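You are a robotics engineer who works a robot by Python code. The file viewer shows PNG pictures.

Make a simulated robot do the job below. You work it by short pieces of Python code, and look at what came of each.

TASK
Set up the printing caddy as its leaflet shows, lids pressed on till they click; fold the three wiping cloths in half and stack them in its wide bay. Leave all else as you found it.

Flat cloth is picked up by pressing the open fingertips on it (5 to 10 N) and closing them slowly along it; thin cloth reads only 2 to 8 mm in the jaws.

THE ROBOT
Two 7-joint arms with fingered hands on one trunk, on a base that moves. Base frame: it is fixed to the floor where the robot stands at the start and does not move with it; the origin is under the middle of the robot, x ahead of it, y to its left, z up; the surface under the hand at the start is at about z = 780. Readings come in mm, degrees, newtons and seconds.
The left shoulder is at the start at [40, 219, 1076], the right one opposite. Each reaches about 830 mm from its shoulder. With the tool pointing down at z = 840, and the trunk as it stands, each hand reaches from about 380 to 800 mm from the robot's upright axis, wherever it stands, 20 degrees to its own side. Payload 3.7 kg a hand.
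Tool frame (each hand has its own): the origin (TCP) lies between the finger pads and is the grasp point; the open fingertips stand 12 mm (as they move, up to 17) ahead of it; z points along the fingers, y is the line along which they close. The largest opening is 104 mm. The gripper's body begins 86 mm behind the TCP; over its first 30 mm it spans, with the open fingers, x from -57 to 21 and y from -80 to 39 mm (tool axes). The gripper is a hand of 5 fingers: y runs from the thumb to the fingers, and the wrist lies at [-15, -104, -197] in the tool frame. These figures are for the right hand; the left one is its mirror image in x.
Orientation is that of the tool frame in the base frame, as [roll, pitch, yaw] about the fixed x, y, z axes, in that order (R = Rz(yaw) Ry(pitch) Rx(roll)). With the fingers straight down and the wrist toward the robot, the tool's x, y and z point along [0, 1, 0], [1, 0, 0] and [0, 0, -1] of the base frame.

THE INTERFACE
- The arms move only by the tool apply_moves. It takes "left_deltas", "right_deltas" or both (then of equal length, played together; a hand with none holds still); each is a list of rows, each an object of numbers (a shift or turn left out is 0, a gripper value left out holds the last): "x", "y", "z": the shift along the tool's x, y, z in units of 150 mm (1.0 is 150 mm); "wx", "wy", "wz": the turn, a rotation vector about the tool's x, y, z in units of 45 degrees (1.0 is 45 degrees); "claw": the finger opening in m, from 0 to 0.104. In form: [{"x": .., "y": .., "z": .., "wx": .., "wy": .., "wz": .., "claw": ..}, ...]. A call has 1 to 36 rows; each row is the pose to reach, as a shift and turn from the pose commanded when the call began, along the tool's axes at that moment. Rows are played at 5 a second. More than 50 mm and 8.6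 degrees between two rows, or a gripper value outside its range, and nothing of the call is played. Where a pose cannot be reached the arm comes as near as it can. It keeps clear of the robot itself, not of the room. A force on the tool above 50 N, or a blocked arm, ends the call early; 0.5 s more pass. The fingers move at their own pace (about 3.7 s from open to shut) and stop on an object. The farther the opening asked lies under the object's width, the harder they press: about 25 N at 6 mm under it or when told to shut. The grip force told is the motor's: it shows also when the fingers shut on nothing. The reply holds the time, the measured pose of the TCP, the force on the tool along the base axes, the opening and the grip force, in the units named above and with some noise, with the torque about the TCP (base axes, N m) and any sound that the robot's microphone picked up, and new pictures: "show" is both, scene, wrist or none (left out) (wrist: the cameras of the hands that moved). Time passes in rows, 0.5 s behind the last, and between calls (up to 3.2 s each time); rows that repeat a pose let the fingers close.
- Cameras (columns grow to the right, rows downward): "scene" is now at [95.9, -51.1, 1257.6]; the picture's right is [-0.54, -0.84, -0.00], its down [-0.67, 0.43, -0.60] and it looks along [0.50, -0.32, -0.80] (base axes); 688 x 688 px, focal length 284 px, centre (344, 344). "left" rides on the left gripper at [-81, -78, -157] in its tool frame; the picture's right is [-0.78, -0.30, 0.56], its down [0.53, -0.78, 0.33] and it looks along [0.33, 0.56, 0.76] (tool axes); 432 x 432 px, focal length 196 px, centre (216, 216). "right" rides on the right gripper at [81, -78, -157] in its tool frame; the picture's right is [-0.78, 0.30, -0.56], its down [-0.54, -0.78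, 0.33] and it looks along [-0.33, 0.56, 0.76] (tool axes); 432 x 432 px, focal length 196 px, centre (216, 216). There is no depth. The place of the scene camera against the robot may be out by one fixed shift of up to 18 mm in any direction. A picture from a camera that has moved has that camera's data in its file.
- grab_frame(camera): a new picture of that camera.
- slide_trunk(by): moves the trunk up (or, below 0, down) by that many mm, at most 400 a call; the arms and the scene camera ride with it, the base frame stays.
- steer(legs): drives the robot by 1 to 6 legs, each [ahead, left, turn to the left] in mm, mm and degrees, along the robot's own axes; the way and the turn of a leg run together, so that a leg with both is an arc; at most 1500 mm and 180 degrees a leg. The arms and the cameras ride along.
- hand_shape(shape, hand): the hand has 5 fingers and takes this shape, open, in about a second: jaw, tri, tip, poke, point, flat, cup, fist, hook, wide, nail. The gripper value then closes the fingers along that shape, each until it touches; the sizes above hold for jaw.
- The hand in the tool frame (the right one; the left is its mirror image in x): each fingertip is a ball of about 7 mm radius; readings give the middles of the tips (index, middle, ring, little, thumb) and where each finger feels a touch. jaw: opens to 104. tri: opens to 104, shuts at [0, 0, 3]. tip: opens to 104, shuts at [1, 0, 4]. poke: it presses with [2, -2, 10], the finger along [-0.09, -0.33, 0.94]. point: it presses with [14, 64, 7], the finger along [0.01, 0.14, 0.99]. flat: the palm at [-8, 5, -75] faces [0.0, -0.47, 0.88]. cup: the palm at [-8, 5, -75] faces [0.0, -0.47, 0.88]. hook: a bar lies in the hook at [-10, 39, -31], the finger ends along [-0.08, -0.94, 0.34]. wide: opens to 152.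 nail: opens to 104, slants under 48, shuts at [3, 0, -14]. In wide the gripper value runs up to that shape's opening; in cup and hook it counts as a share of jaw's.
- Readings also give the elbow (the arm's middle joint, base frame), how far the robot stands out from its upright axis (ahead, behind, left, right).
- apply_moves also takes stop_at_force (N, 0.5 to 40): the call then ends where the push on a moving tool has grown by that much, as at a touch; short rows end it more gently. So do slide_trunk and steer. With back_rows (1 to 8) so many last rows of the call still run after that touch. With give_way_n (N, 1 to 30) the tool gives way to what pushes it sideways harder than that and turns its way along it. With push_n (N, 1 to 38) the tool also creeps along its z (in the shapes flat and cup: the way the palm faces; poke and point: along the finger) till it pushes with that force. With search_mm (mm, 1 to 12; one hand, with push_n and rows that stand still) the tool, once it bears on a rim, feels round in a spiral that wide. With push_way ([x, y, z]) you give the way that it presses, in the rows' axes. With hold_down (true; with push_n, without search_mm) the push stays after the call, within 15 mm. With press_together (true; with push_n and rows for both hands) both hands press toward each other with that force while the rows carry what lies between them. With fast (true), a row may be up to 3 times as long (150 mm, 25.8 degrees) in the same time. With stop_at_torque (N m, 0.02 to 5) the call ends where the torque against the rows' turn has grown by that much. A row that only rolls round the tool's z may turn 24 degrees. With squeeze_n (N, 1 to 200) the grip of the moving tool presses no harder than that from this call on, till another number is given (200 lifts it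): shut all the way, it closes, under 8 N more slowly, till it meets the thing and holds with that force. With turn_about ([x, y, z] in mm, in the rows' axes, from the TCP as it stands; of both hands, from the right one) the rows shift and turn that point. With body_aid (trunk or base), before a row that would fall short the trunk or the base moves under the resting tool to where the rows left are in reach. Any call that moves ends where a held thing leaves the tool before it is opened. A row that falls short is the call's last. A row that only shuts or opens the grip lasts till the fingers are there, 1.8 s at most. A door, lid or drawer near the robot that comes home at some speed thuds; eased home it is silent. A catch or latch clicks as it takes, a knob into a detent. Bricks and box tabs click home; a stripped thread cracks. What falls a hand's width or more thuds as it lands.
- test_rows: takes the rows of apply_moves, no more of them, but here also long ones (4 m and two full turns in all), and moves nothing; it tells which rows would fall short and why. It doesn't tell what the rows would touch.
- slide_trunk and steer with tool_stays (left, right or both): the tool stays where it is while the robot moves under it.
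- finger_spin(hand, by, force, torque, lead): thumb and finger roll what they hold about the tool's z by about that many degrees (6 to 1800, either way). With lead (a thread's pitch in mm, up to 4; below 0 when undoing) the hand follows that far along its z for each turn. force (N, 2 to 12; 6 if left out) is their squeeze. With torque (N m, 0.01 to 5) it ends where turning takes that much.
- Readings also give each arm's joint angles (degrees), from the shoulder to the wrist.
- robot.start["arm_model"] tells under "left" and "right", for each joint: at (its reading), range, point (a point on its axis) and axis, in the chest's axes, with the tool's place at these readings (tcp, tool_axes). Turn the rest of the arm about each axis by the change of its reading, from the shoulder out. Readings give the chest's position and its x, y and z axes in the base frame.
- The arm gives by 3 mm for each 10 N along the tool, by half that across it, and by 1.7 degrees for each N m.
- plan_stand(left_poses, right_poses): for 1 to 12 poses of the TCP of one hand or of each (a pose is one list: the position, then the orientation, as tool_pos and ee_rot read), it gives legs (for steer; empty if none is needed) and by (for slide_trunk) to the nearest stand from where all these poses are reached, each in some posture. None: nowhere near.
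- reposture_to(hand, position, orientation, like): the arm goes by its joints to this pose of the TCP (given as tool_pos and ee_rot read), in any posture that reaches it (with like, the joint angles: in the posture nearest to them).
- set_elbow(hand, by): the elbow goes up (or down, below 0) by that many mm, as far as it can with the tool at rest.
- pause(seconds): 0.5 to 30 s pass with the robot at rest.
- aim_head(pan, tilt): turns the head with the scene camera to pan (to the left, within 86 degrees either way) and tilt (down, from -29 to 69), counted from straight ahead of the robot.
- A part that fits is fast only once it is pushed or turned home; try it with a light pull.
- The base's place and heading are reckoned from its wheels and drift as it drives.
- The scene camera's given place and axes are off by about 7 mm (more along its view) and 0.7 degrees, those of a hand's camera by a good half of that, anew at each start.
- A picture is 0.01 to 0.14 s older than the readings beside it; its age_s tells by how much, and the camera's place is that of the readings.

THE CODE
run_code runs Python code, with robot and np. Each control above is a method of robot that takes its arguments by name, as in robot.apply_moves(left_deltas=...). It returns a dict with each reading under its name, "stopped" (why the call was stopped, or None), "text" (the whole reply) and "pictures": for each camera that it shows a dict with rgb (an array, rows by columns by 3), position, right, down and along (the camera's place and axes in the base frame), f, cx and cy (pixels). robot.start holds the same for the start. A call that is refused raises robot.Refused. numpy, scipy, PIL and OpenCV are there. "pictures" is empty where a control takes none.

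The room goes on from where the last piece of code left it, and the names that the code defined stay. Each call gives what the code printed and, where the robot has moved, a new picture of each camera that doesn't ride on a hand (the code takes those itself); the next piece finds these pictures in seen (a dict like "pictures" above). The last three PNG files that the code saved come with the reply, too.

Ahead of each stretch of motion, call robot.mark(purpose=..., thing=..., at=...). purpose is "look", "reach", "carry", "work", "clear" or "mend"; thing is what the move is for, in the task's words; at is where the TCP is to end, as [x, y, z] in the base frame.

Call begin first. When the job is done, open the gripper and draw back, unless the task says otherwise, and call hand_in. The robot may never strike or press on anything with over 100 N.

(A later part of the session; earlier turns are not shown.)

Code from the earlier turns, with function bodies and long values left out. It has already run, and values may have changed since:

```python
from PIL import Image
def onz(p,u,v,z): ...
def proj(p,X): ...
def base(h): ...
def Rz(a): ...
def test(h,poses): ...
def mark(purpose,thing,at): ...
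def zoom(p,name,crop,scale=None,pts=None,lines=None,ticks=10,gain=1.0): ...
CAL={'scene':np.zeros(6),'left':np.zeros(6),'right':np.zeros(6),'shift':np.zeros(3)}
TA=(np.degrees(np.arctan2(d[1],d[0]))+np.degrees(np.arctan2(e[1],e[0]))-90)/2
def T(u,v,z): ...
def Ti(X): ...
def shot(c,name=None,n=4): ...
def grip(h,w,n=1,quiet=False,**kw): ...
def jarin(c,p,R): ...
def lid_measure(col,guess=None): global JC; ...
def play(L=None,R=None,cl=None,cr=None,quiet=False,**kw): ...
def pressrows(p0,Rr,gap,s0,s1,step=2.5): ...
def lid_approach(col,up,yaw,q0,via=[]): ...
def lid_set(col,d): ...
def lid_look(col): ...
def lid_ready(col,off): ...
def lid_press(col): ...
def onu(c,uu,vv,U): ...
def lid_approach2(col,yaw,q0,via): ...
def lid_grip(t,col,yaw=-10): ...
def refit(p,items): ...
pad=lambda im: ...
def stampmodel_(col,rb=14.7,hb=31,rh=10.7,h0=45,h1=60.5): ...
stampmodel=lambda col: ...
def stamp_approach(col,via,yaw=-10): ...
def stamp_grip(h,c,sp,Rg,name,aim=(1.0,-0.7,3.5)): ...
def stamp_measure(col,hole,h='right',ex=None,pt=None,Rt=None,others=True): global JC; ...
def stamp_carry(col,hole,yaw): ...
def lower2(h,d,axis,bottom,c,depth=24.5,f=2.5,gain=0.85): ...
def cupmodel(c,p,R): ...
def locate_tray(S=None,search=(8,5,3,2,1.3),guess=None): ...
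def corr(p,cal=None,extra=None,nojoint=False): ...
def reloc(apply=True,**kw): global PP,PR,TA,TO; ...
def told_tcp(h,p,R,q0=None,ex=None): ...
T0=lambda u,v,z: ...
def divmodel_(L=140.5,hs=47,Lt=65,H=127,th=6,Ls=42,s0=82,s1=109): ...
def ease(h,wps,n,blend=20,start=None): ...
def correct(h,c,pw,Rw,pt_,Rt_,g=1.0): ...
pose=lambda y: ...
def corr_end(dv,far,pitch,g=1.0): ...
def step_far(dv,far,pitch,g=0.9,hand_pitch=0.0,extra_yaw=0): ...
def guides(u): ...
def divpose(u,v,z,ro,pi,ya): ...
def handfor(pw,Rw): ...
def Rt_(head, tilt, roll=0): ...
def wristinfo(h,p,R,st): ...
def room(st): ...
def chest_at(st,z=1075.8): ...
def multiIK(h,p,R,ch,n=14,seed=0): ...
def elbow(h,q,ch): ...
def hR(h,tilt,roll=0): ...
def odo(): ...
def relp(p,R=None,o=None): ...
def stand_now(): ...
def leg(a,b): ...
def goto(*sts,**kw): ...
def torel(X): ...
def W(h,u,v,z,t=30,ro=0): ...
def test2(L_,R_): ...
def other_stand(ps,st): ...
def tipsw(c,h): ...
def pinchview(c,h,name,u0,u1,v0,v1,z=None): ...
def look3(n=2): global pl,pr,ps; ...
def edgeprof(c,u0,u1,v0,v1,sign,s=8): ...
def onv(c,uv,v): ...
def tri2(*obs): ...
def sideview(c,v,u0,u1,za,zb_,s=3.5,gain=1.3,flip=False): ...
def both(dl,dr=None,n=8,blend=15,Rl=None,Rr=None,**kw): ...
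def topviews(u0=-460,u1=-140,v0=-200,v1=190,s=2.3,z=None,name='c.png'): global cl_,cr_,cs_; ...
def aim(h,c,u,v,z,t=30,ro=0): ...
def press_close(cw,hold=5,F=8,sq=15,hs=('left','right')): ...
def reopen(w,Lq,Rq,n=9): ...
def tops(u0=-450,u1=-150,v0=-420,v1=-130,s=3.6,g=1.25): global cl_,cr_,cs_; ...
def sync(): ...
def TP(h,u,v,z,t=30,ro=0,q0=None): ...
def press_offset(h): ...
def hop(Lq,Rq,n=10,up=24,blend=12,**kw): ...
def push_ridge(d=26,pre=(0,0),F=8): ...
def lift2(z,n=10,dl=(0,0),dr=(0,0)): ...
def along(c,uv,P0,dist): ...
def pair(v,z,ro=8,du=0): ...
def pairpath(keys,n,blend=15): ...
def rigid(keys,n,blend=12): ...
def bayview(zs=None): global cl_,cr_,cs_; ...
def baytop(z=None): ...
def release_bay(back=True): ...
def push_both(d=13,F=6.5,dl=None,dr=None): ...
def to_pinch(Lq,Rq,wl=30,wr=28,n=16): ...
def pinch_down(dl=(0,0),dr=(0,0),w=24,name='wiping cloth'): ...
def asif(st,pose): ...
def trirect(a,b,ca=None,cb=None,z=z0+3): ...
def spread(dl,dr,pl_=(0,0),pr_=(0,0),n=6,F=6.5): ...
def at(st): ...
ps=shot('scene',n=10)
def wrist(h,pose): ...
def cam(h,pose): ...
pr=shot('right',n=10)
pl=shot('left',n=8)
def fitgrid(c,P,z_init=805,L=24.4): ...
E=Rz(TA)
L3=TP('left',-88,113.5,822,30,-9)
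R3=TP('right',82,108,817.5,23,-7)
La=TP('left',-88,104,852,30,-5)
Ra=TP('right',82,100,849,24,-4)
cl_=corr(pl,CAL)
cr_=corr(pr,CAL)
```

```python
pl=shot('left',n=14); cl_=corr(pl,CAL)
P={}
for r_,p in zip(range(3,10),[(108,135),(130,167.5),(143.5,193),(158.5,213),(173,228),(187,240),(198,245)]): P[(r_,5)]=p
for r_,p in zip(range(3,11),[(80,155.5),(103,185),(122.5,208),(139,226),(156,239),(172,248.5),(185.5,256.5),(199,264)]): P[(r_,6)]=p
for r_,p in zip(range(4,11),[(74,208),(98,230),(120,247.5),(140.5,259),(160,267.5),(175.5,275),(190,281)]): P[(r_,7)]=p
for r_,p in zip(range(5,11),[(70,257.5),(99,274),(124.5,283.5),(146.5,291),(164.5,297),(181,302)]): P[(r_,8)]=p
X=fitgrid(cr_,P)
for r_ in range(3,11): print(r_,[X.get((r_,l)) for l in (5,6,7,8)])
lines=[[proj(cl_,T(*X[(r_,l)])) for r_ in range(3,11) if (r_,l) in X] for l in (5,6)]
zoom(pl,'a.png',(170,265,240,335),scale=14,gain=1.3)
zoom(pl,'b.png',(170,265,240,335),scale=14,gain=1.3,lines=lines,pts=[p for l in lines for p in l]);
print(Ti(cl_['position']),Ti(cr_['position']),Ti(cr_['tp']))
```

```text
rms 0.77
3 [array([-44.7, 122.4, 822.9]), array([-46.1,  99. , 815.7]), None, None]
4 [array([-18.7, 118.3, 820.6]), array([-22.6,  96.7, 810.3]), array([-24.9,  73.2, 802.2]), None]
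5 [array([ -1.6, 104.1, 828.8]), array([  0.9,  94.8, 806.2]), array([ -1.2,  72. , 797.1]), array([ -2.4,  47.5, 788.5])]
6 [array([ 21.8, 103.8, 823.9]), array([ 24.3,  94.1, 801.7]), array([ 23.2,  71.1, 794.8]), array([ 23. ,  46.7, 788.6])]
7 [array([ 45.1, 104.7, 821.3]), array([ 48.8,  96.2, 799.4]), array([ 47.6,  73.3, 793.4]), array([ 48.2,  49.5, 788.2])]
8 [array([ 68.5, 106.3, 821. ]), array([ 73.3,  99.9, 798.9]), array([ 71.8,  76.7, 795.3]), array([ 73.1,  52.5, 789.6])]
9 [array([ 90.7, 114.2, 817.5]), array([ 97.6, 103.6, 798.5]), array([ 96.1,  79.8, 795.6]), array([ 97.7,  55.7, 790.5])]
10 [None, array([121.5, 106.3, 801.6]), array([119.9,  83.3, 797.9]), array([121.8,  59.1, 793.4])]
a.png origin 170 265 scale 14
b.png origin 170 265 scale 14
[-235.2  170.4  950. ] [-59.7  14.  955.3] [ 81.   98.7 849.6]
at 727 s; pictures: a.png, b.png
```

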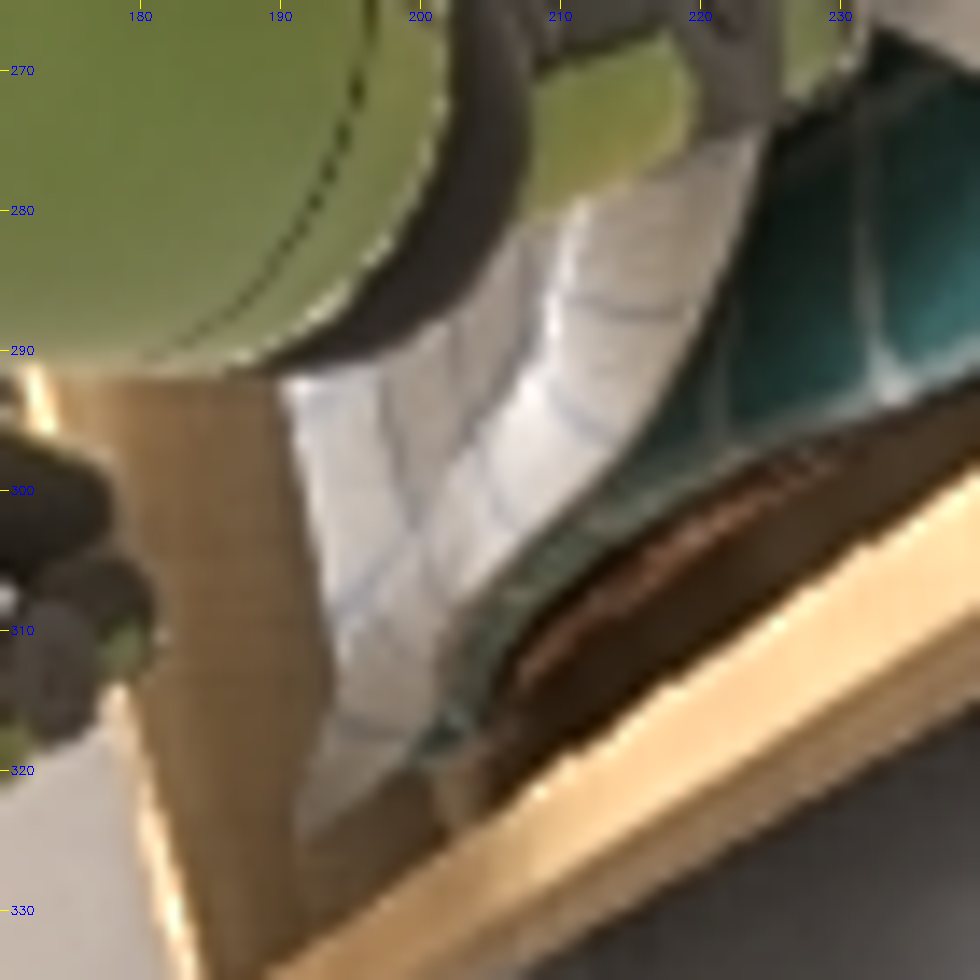

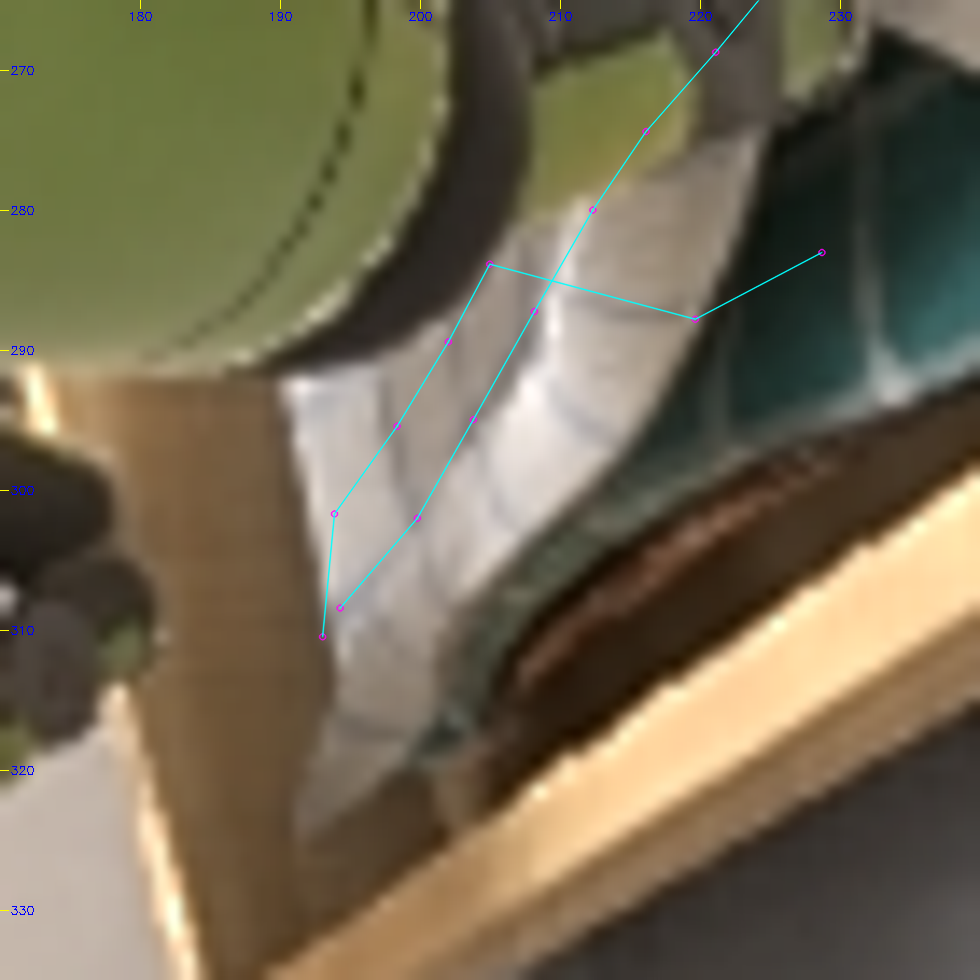

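```python
lines=[];pts=[]
for r_ in range(4,10):
    ln=[proj(cl_,onz(cr_,*P[(r_,5)],z)) for z in (830,820,810,800)]; lines.append(ln); pts+=[ln[2]]
    print(r_,[np.round(Ti(onz(cr_,*P[(r_,5)],z))) for z in (820,815,810,805)])
im=zoom(pl,None,(180,265,235,330),scale=16,gain=1.0); g=np.clip((im.astype(float)-60)*2.0,0,255).astype(np.uint8)
im2=zoom(pl,None,(180,265,235,330),scale=16,gain=1.3,lines=lines,pts=pts)
Image.fromarray(g).save('a.png'); Image.fromarray(im2).save('b.png')
```

```text
4 [array([-18., 119., 820.]), array([-17., 123., 815.]), array([-15., 126., 810.]), array([-14., 130., 805.])]
5 [array([  2., 110., 820.]), array([  5., 114., 815.]), array([  7., 118., 810.]), array([  9., 121., 805.])]
6 [array([ 24., 106., 820.]), array([ 27., 110., 815.]), array([ 30., 113., 810.]), array([ 34., 117., 805.])]
7 [array([ 46., 106., 820.]), array([ 50., 109., 815.]), array([ 54., 112., 810.]), array([ 58., 116., 805.])]
8 [array([ 69., 107., 820.]), array([ 74., 110., 815.]), array([ 79., 114., 810.]), array([ 84., 117., 805.])]
9 [array([ 88., 112., 820.]), array([ 93., 116., 815.]), array([ 99., 120., 810.]), array([104., 123., 805.])]
at 727 s; pictures: a.png, b.png
```

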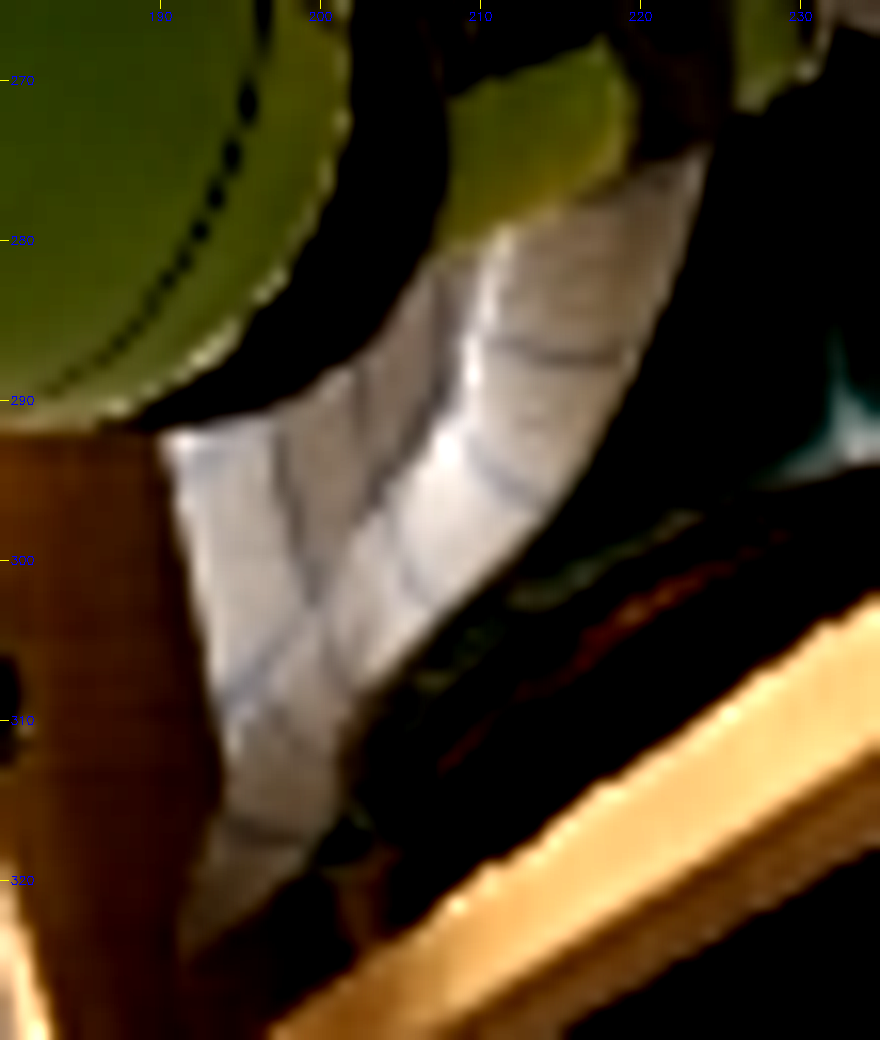

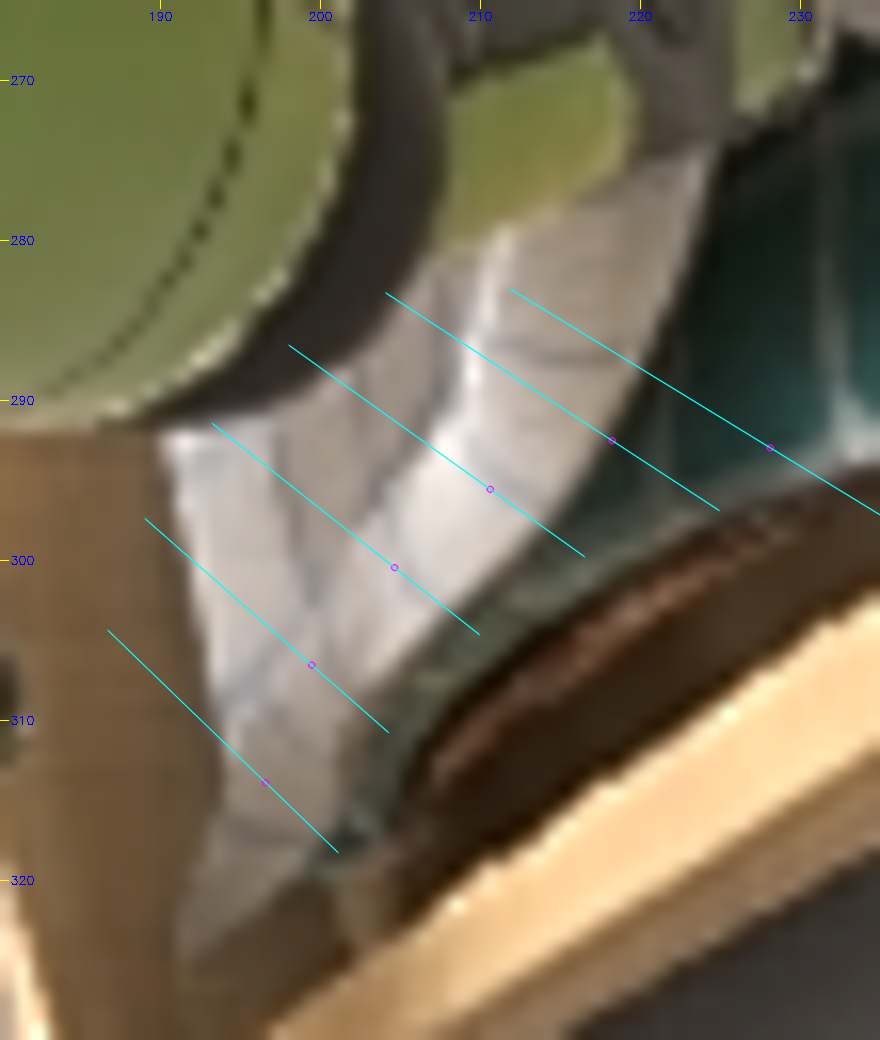

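```python
sync()
Lb=TP('left',-88,103,896,30,-3); b,B=base('right')
Lp=ease('left',[Lb],6); Rp=[(b,B)]*6
r=test2(Lp,Rp)
if 'every row is in reach' in r['text']:
    mark('mend','white wiping cloth',Lb[0])
    r=play(L=Lp,R=Rp,cr=24); sync()
    look3(10); cl_=corr(pl,CAL); cr_=corr(pr,CAL); cs_=corr(ps,CAL); print(Ti(cl_['tp']),Ti(cr_['tp']))
    zoom(pl,'a.png',(165,215,305,345),scale=7.5,gain=1.4); zoom(pr,'b.png',(60,120,260,340),scale=4.6,gain=1.2); zoom(ps,'c.png',(390,220,590,420),scale=5);
```

```text
every row is in reach
left fingertips at the last pose, as now bent (base frame): [[563.0, 215.0, 894.0], [542.0, 222.0, 954.0], [553.0, 222.0, 967.0], [560.0, 221.0, 979.0], [567.0, 227.0, 895.0]]
right fingertips at the last pose, as now bent (base frame): [[732.0, 189.0, 840.0], [716.0, 180.0, 898.0], [727.0, 174.0, 912.0], [735.0, 171.0, 921.0], [732.0, 177.0, 842.0]]
t 728.5 stopped: None
  left [564.1, 217.9, 898.3] [-176.3, -29.9, -11.9] F [-0.4, -0.2, 0.0] M [0.03, -0.06, 0.05] w 0.0 gf 15.1 q [89, -3, -87, 51, 116, -57, -89]
  right [731.7, 183.3, 844.2] [176.5, 24.0, 167.7] F [0.0, -0.4, 0.2] M [0.04, -0.01, 0.04] w 24.3 gf 0.0 q [69, 34, -56, 57, 75, -54, -51]
[-88.6 103.4 895. ] [ 80.8  98.7 849.6]
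a.png origin 165 215 scale 7.5
b.png origin 60 120 scale 4.6
c.png origin 390 220 scale 5
at 729 s; pictures: scene, a.png, b.png, c.png
```

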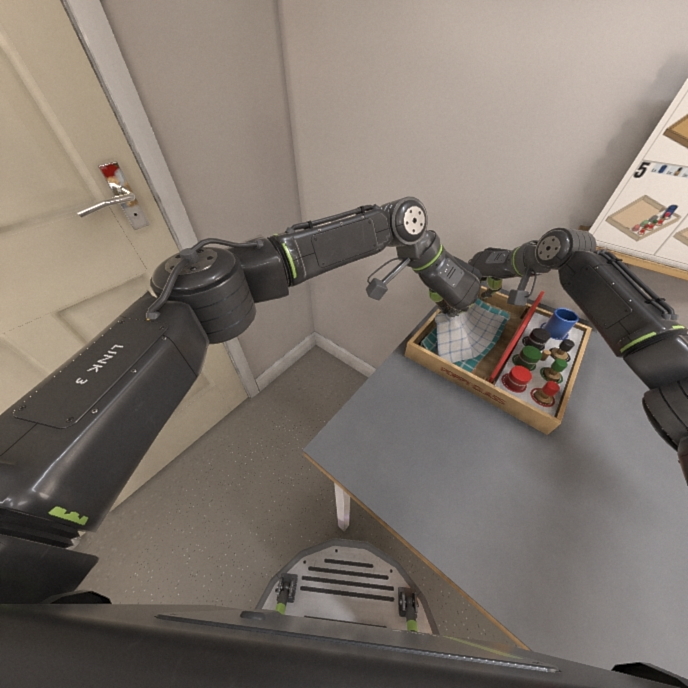

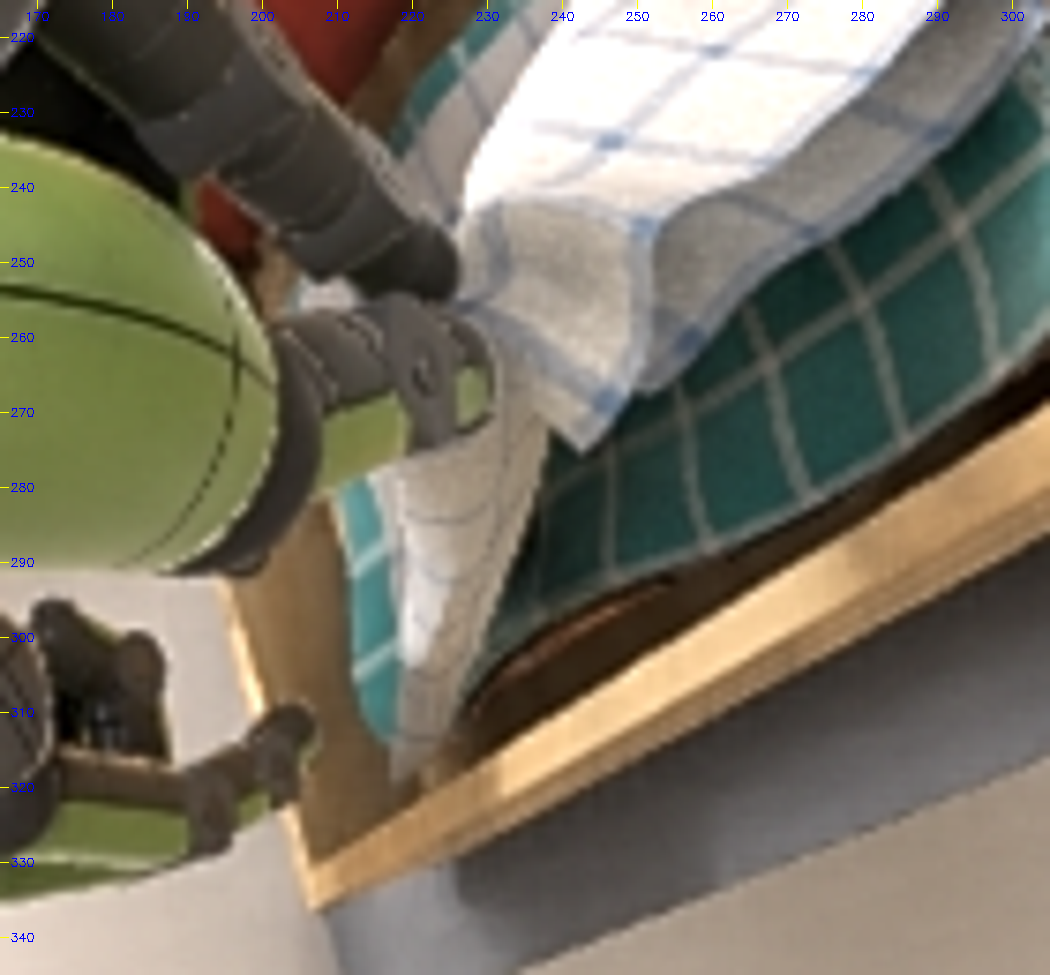

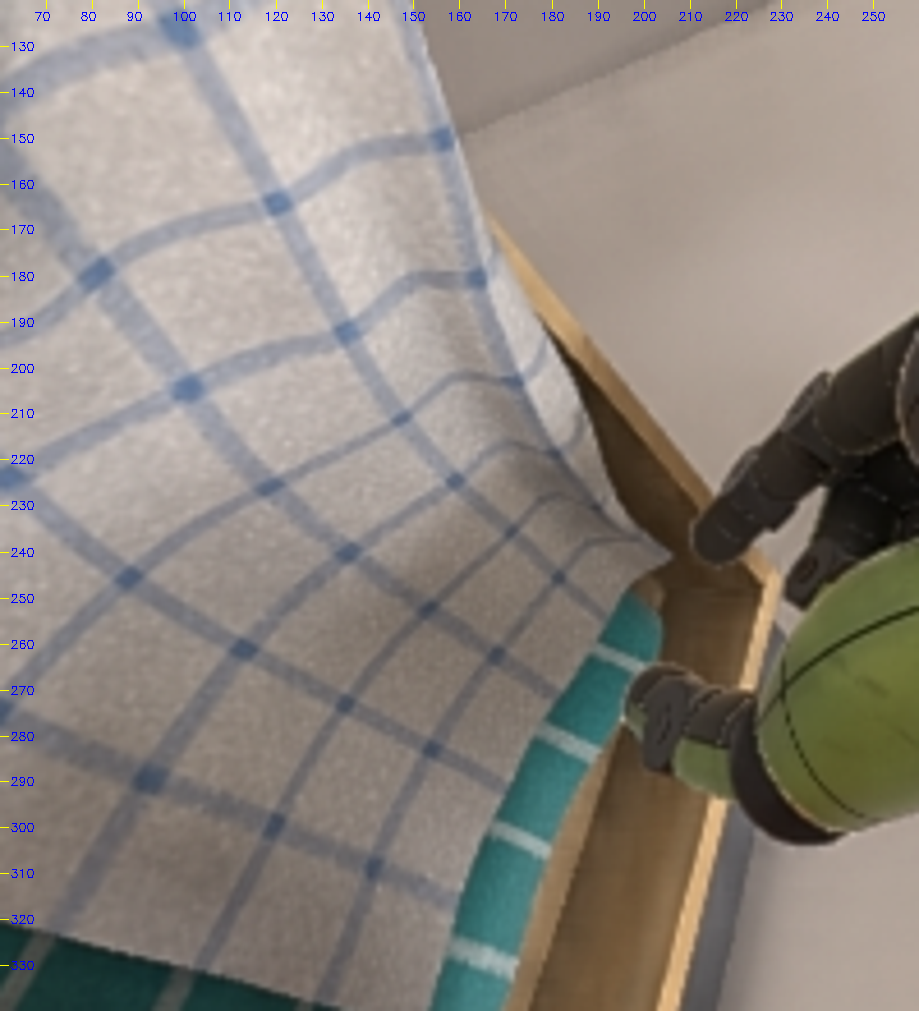

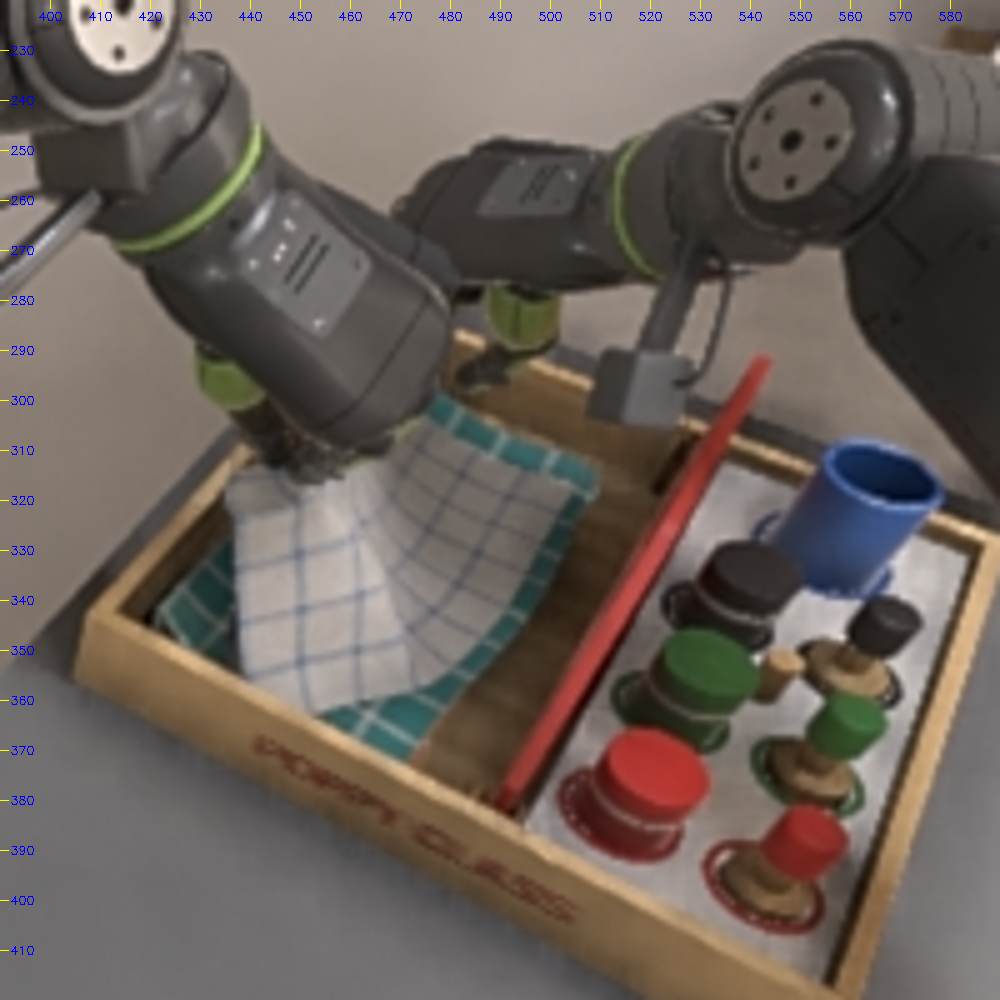

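```python
Q={4:(156.5,150),5:(164,180.5),6:(172.5,203),7:(181,219),8:(189,229),9:(198,237),10:(206,240.5)}
lines=[];pts=[]
for r_,uv in Q.items():
    ln=[proj(cl_,onz(cr_,*uv,z)) for z in (860,850,840,830,820,810,800)]; lines.append(ln); pts+=[ln[1],ln[3],ln[5]]
    print(r_,[np.round(Ti(onz(cr_,*uv,z))) for z in (850,840,830,820,810)])
im=zoom(pl,None,(200,260,250,330),scale=15,gain=1.0); g=np.clip((im.astype(float)-50)*2.0,0,255).astype(np.uint8)
im2=zoom(pl,None,(200,260,250,330),scale=15,gain=1.4,lines=lines,pts=pts)
Image.fromarray(np.hstack([g,im2])).save('a.png')
print(tri2((cr_,(206,240.5)),(cl_,(218,319.5))))
```

```text
4 [array([-21., 124., 850.]), array([-17., 134., 840.]), array([-14., 145., 830.]), array([-10., 155., 820.]), array([ -6., 166., 810.])]
5 [array([ -4., 110., 850.]), array([  2., 119., 840.]), array([  7., 128., 830.]), array([ 12., 137., 820.]), array([ 18., 146., 810.])]
6 [array([ 12., 101., 850.]), array([ 19., 110., 840.]), array([ 26., 118., 830.]), array([ 32., 126., 820.]), array([ 39., 135., 810.])]
7 [array([ 26.,  97., 850.]), array([ 34., 105., 840.]), array([ 42., 112., 830.]), array([ 50., 120., 820.]), array([ 59., 128., 810.])]
8 [array([ 38.,  96., 850.]), array([ 47., 103., 840.]), array([ 57., 111., 830.]), array([ 66., 119., 820.]), array([ 75., 127., 810.])]
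9 [array([ 52.,  97., 850.]), array([ 62., 104., 840.]), array([ 73., 112., 830.]), array([ 83., 120., 820.]), array([ 94., 128., 810.])]
10 [array([ 63., 101., 850.]), array([ 75., 109., 840.]), array([ 87., 117., 830.]), array([ 98., 125., 820.]), array([110., 133., 810.])]
(array([111.1, 134.2, 809.9]), [np.float64(0.5), np.float64(0.4)])
at 729 s; pictures: a.png
```

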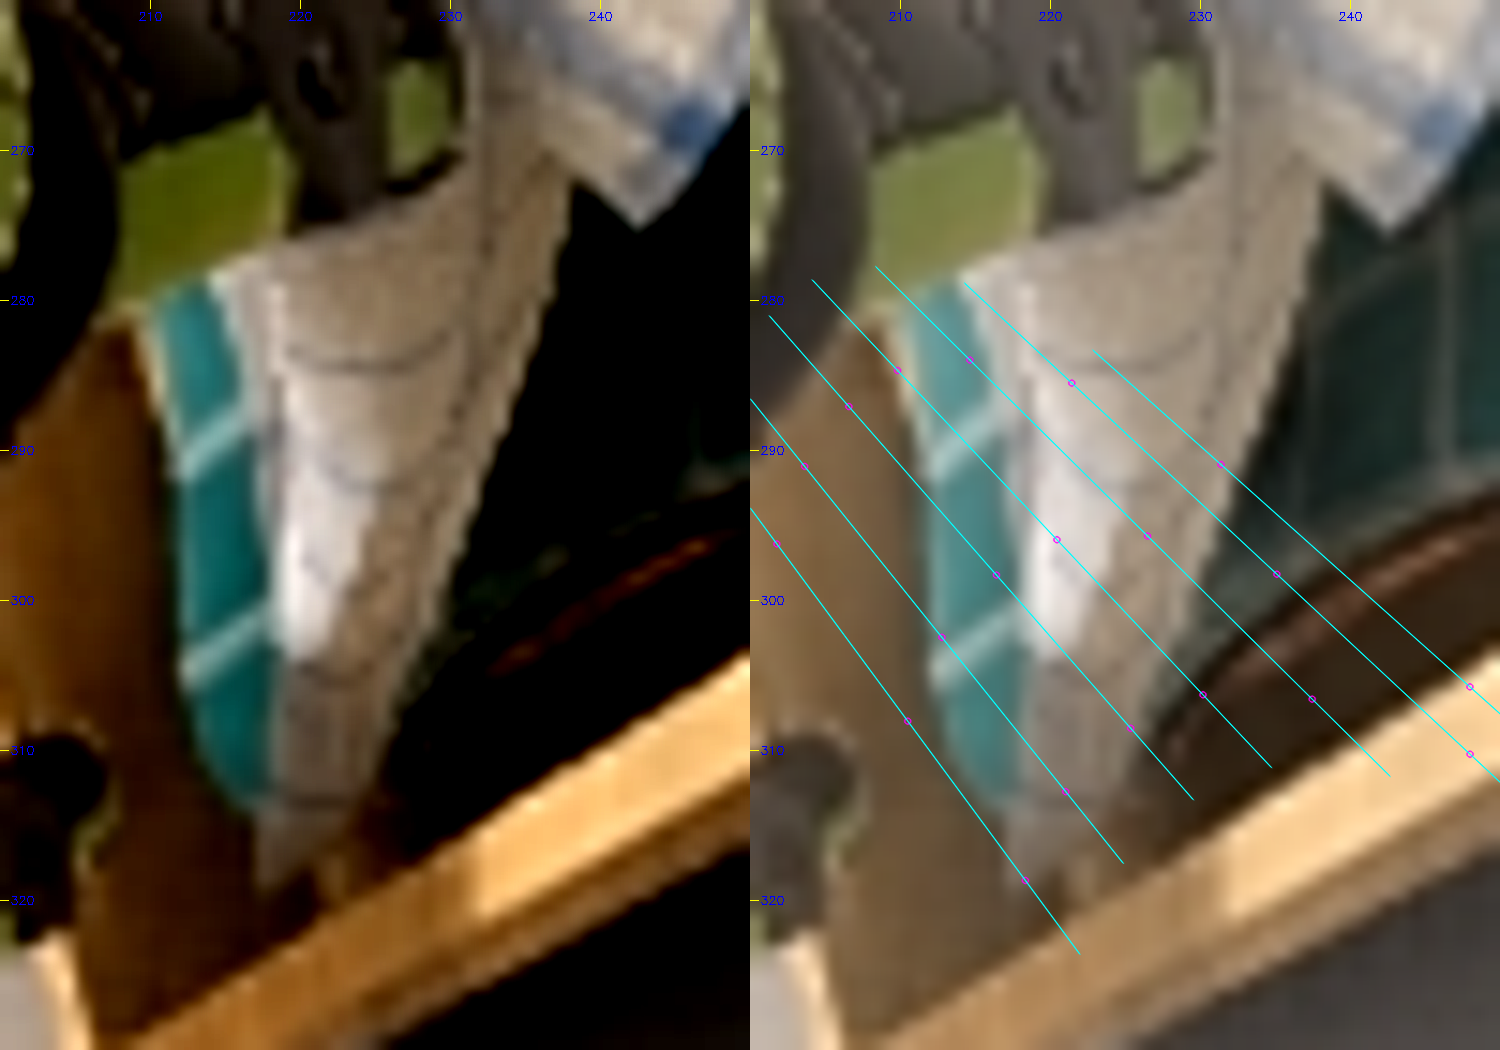

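```python
sync()
Rv=TP('right',72,126,841,23,-7); Rq=TP('right',72,111,817,23,-7)
Rp=ease('right',[Rv,Rq],9,blend=6)
r=test('right',Rp)
if 'every row is in reach' in r['text']:
    mark('mend','white wiping cloth',Rq[0])
    r=play(R=Rp,cr=17,stop_at_force=3); sync()
    look3(8); cl_=corr(pl,CAL); cr_=corr(pr,CAL); cs_=corr(ps,CAL); print(Ti(cr_['tp']),[Ti(x) for x in tipsw(cr_,'right')])
    zoom(pl,'a.png',(180,250,260,340),scale=11,gain=1.5); zoom(pr,'b.png',(120,170,260,320),scale=6.5,gain=1.3)
```

```text
every row is in reach
right fingertips at the last pose, as now bent (base frame): [[727.0, 216.0, 810.0], [711.0, 189.0, 858.0], [721.0, 183.0, 871.0], [728.0, 179.0, 882.0], [720.0, 176.0, 807.0]]
t 731.0 stopped: stopped in row 7 (right hand): the force on the tool changed by as much as was asked; the commanded pose now lies on the row's line, as far along as the tool got
  right [724.8, 208.1, 830.7] [173.0, 22.7, 166.7] F [0.1, -0.4, 1.9] M [0.08, -0.02, 0.05] w 17.6 gf 0.0 q [67, 32, -54, 56, 76, -51, -51]
  > right_touch: [[3.4, 19.5, 13.0], -, -, -, -]
[ 70.1 121.8 836.5] [array([ 71.1, 139.8, 833.9]), array([ 70.8, 104.7, 831.1])]
a.png origin 180 250 scale 11
b.png origin 120 170 scale 6.5
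at 731 s; pictures: scene, a.png, b.png
```

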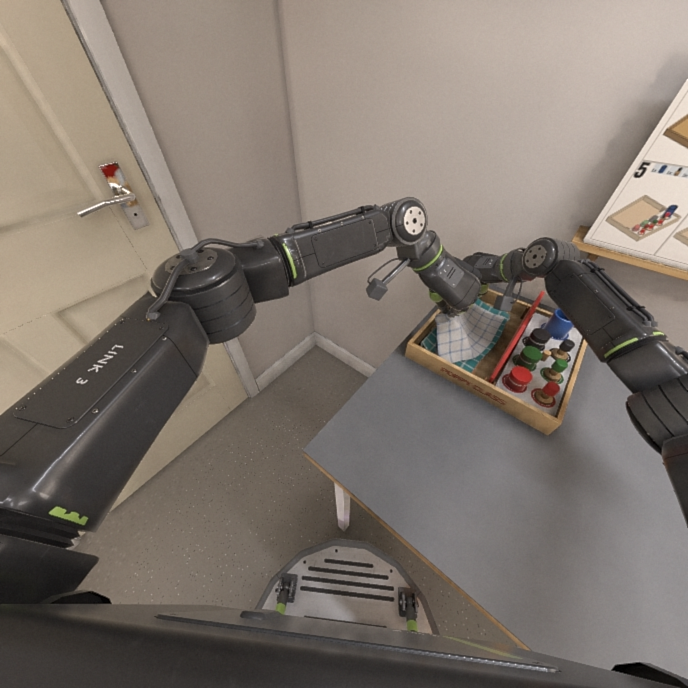

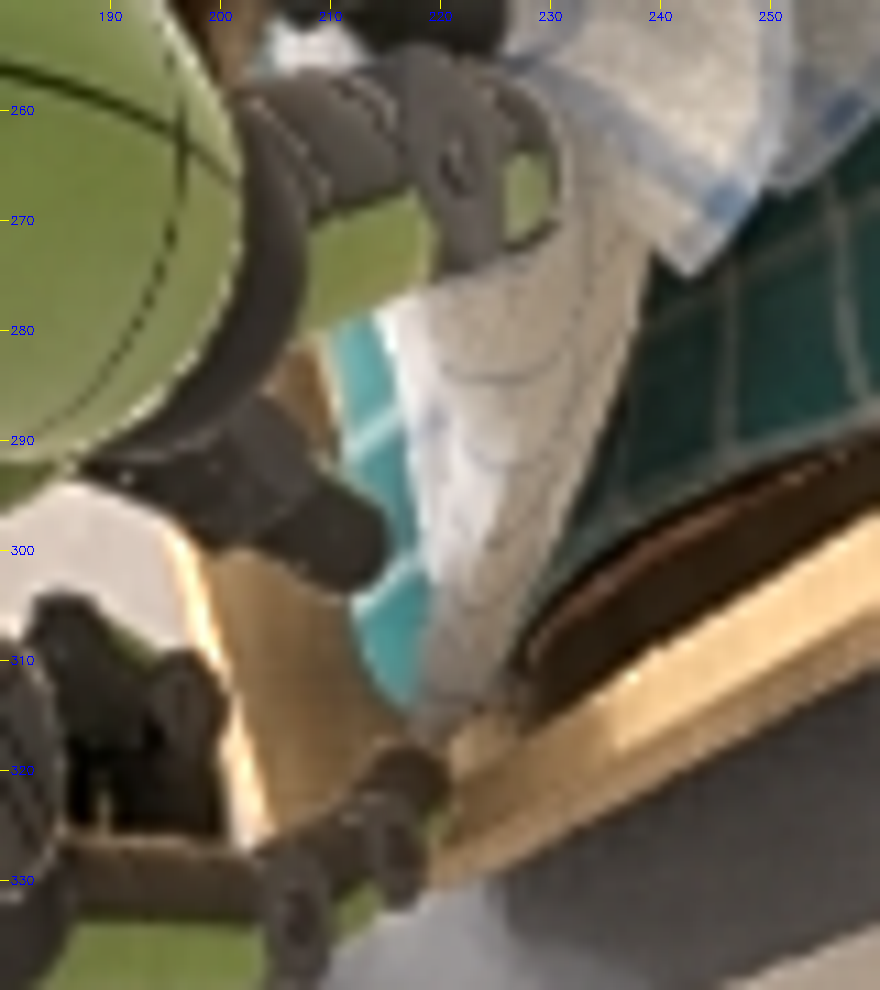

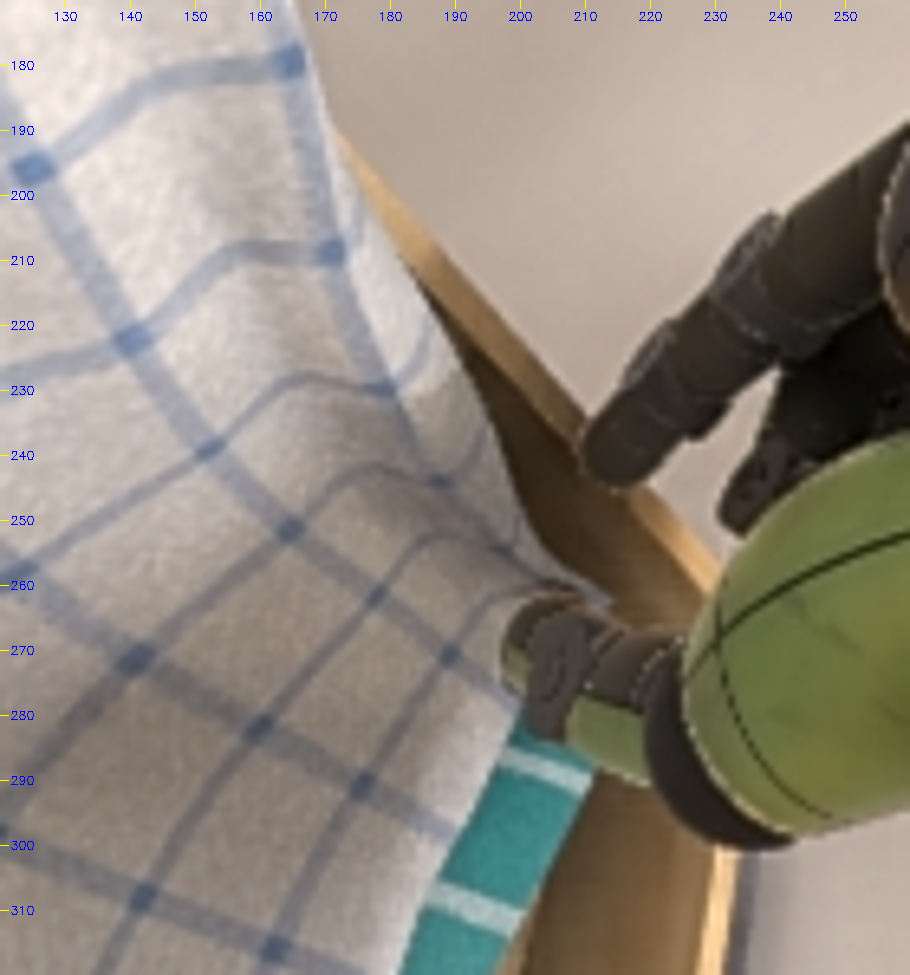

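```python
sync(); b,B=base('right'); t=Ti(cr_['tp'])
Rp=ease('right',[(b+E@[0,114-t[1],833-t[2]],B),(b+E@[0,108.5-t[1],817.5-t[2]],B)],6,blend=3)
mark('mend','white wiping cloth',Rp[-1][0])
r=play(R=Rp,stop_at_force=3.5); sync()
look3(8); cl_=corr(pl,CAL); cr_=corr(pr,CAL); cs_=corr(ps,CAL); print(Ti(cr_['tp']),[Ti(x) for x in tipsw(cr_,'right')])
zoom(pl,'a.png',(180,250,260,340),scale=11,gain=1.5); zoom(pr,'b.png',(120,170,260,320),scale=6.5,gain=1.3);
```

```text
t 732.7 stopped: None
  right [722.6, 195.0, 811.1] [173.1, 22.6, 166.7] F [0.0, -0.4, 0.6] M [0.02, 0.01, 0.05] w 17.4 gf 0.0 q [64, 34, -54, 57, 76, -49, -52]
[ 70.4 109.  816.6] [array([ 71.5, 124.8, 814.3]), array([ 71.3,  93.2, 812. ])]
a.png origin 180 250 scale 11
b.png origin 120 170 scale 6.5
at 733 s; pictures: scene, a.png, b.png
```

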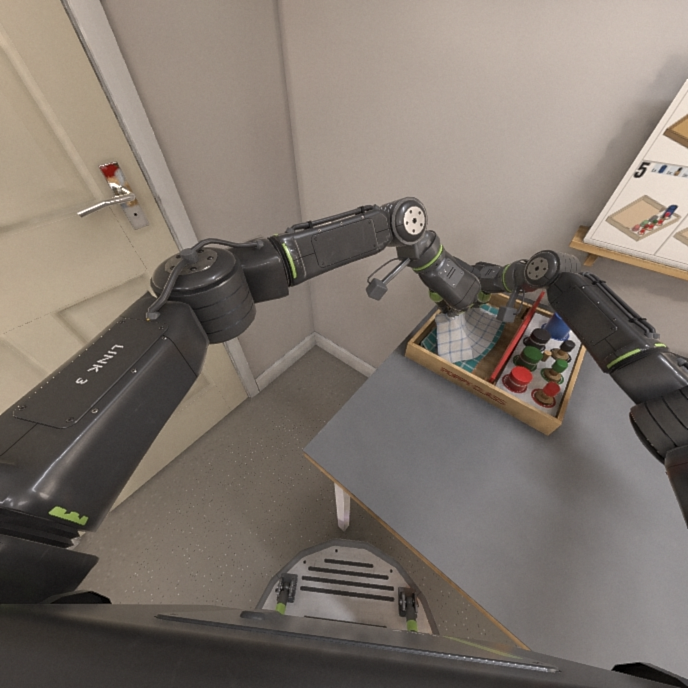

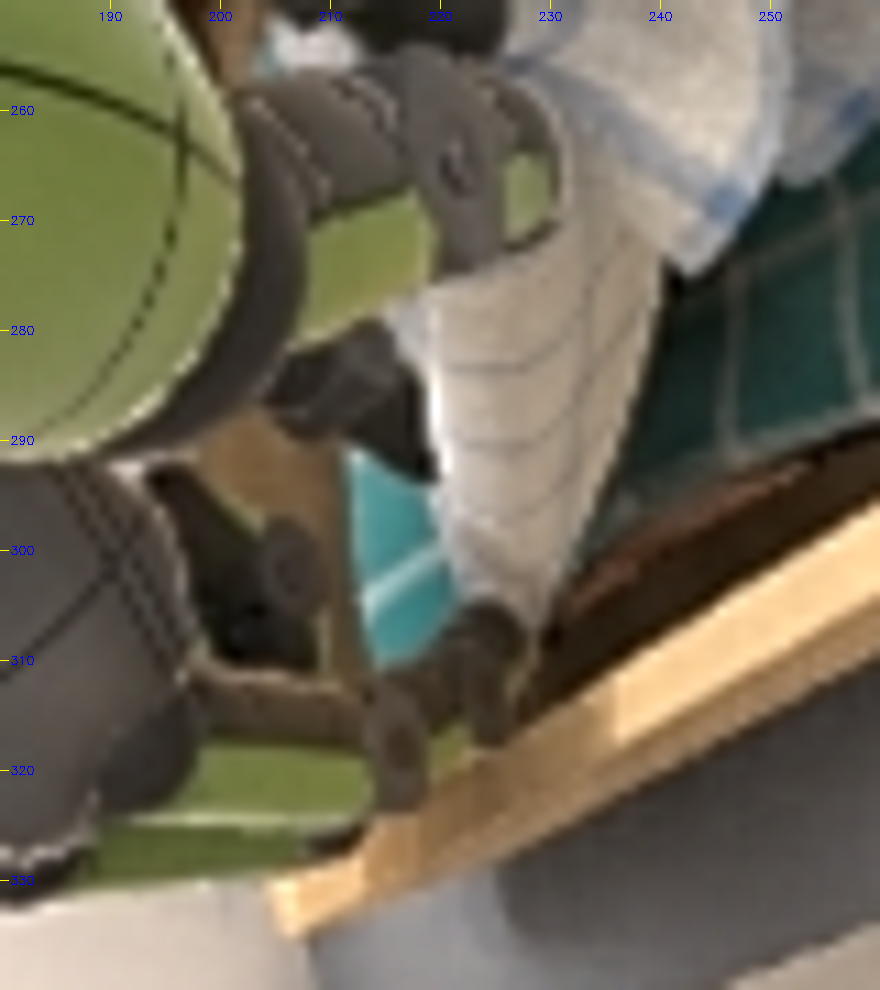

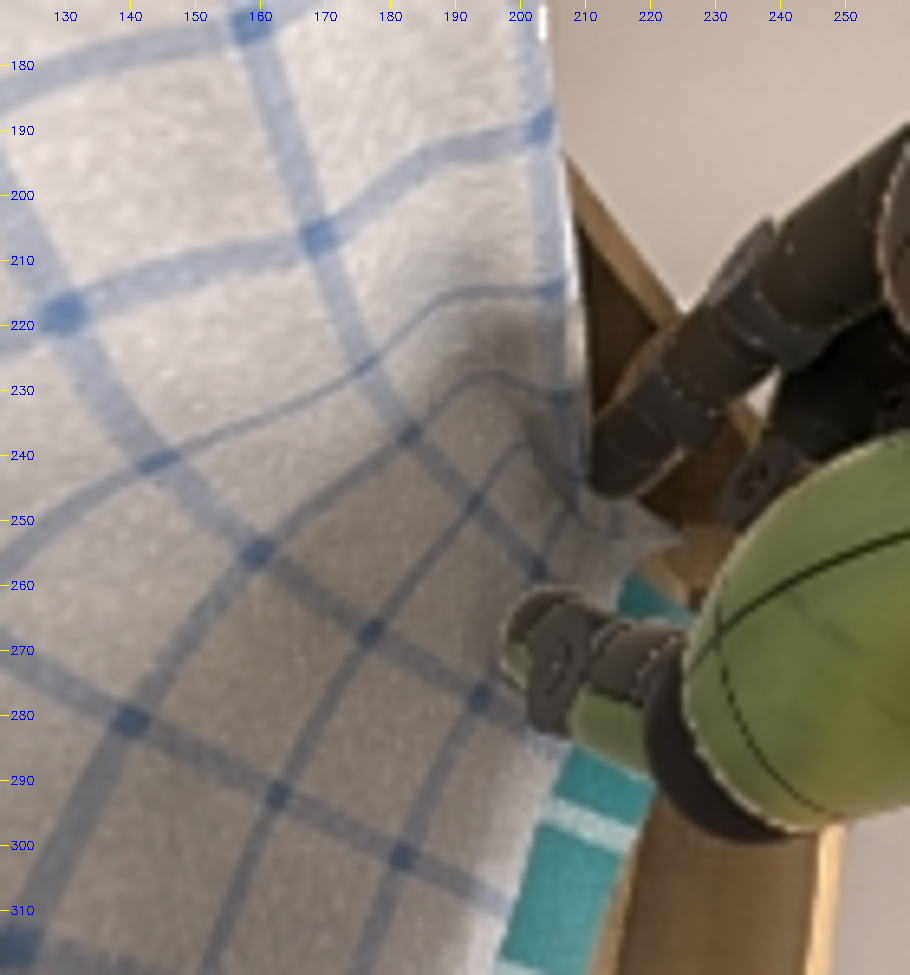

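```python
sync(); a,A=base('left'); b,B=base('right')
Lc=TP('left',-96,90,950,30,-2); Rc=TP('right',62,112,868,21,-6)
Rp=ease('right',[(b+E@[0,0,24],B),Rc],7,blend=8); Lp=[(a,A)]*2+ease('left',[Lc],7)
r=test2(Lp+[Lc],Rp+[Rc]*2+[TP('right',42,110,830,21,-6)])
if 'every row is in reach' in r['text']:
    mark('mend','white wiping cloth',Lc[0])
    r=play(L=Lp,R=Rp,cr=[17]*3+[34]*4); sync()
    look3(10); cl_=corr(pl,CAL); cr_=corr(pr,CAL); cs_=corr(ps,CAL); print(Ti(cl_['tp']),Ti(cr_['tp']))
    zoom(pl,'a.png',(165,190,345,360),scale=6,gain=1.4); zoom(pr,'b.png',(20,100,270,360),scale=4,gain=1.2); zoom(ps,'c.png',(390,220,590,420),scale=5);
```

```text
every row is in reach
left fingertips at the last pose, as now bent (base frame): [[552.0, 203.0, 948.0], [531.0, 211.0, 1009.0], [542.0, 212.0, 1022.0], [549.0, 211.0, 1033.0], [556.0, 215.0, 950.0]]
right fingertips at the last pose, as now bent (base frame): [[696.0, 216.0, 822.0], [682.0, 194.0, 871.0], [694.0, 188.0, 884.0], [702.0, 184.0, 894.0], [691.0, 185.0, 820.0]]
t 735.3 stopped: None
  left [552.6, 207.1, 953.2] [-177.9, -30.3, -11.1] F [-0.1, -0.2, 0.2] M [0.04, -0.01, 0.03] w 0.0 gf 15.1 q [94, -2, -84, 55, 116, -59, -83]
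  right [713.9, 199.2, 862.4] [174.2, 20.6, 167.4] F [0.1, -0.4, 0.0] M [0.05, 0.01, 0.04] w 32.8 gf 0.1 q [69, 34, -53, 60, 76, -57, -47]
[-97.3  90.6 950. ] [ 60.6 111.3 868. ]
a.png origin 165 190 scale 6
b.png origin 20 100 scale 4
c.png origin 390 220 scale 5
at 736 s; pictures: scene, a.png, b.png, c.png
```

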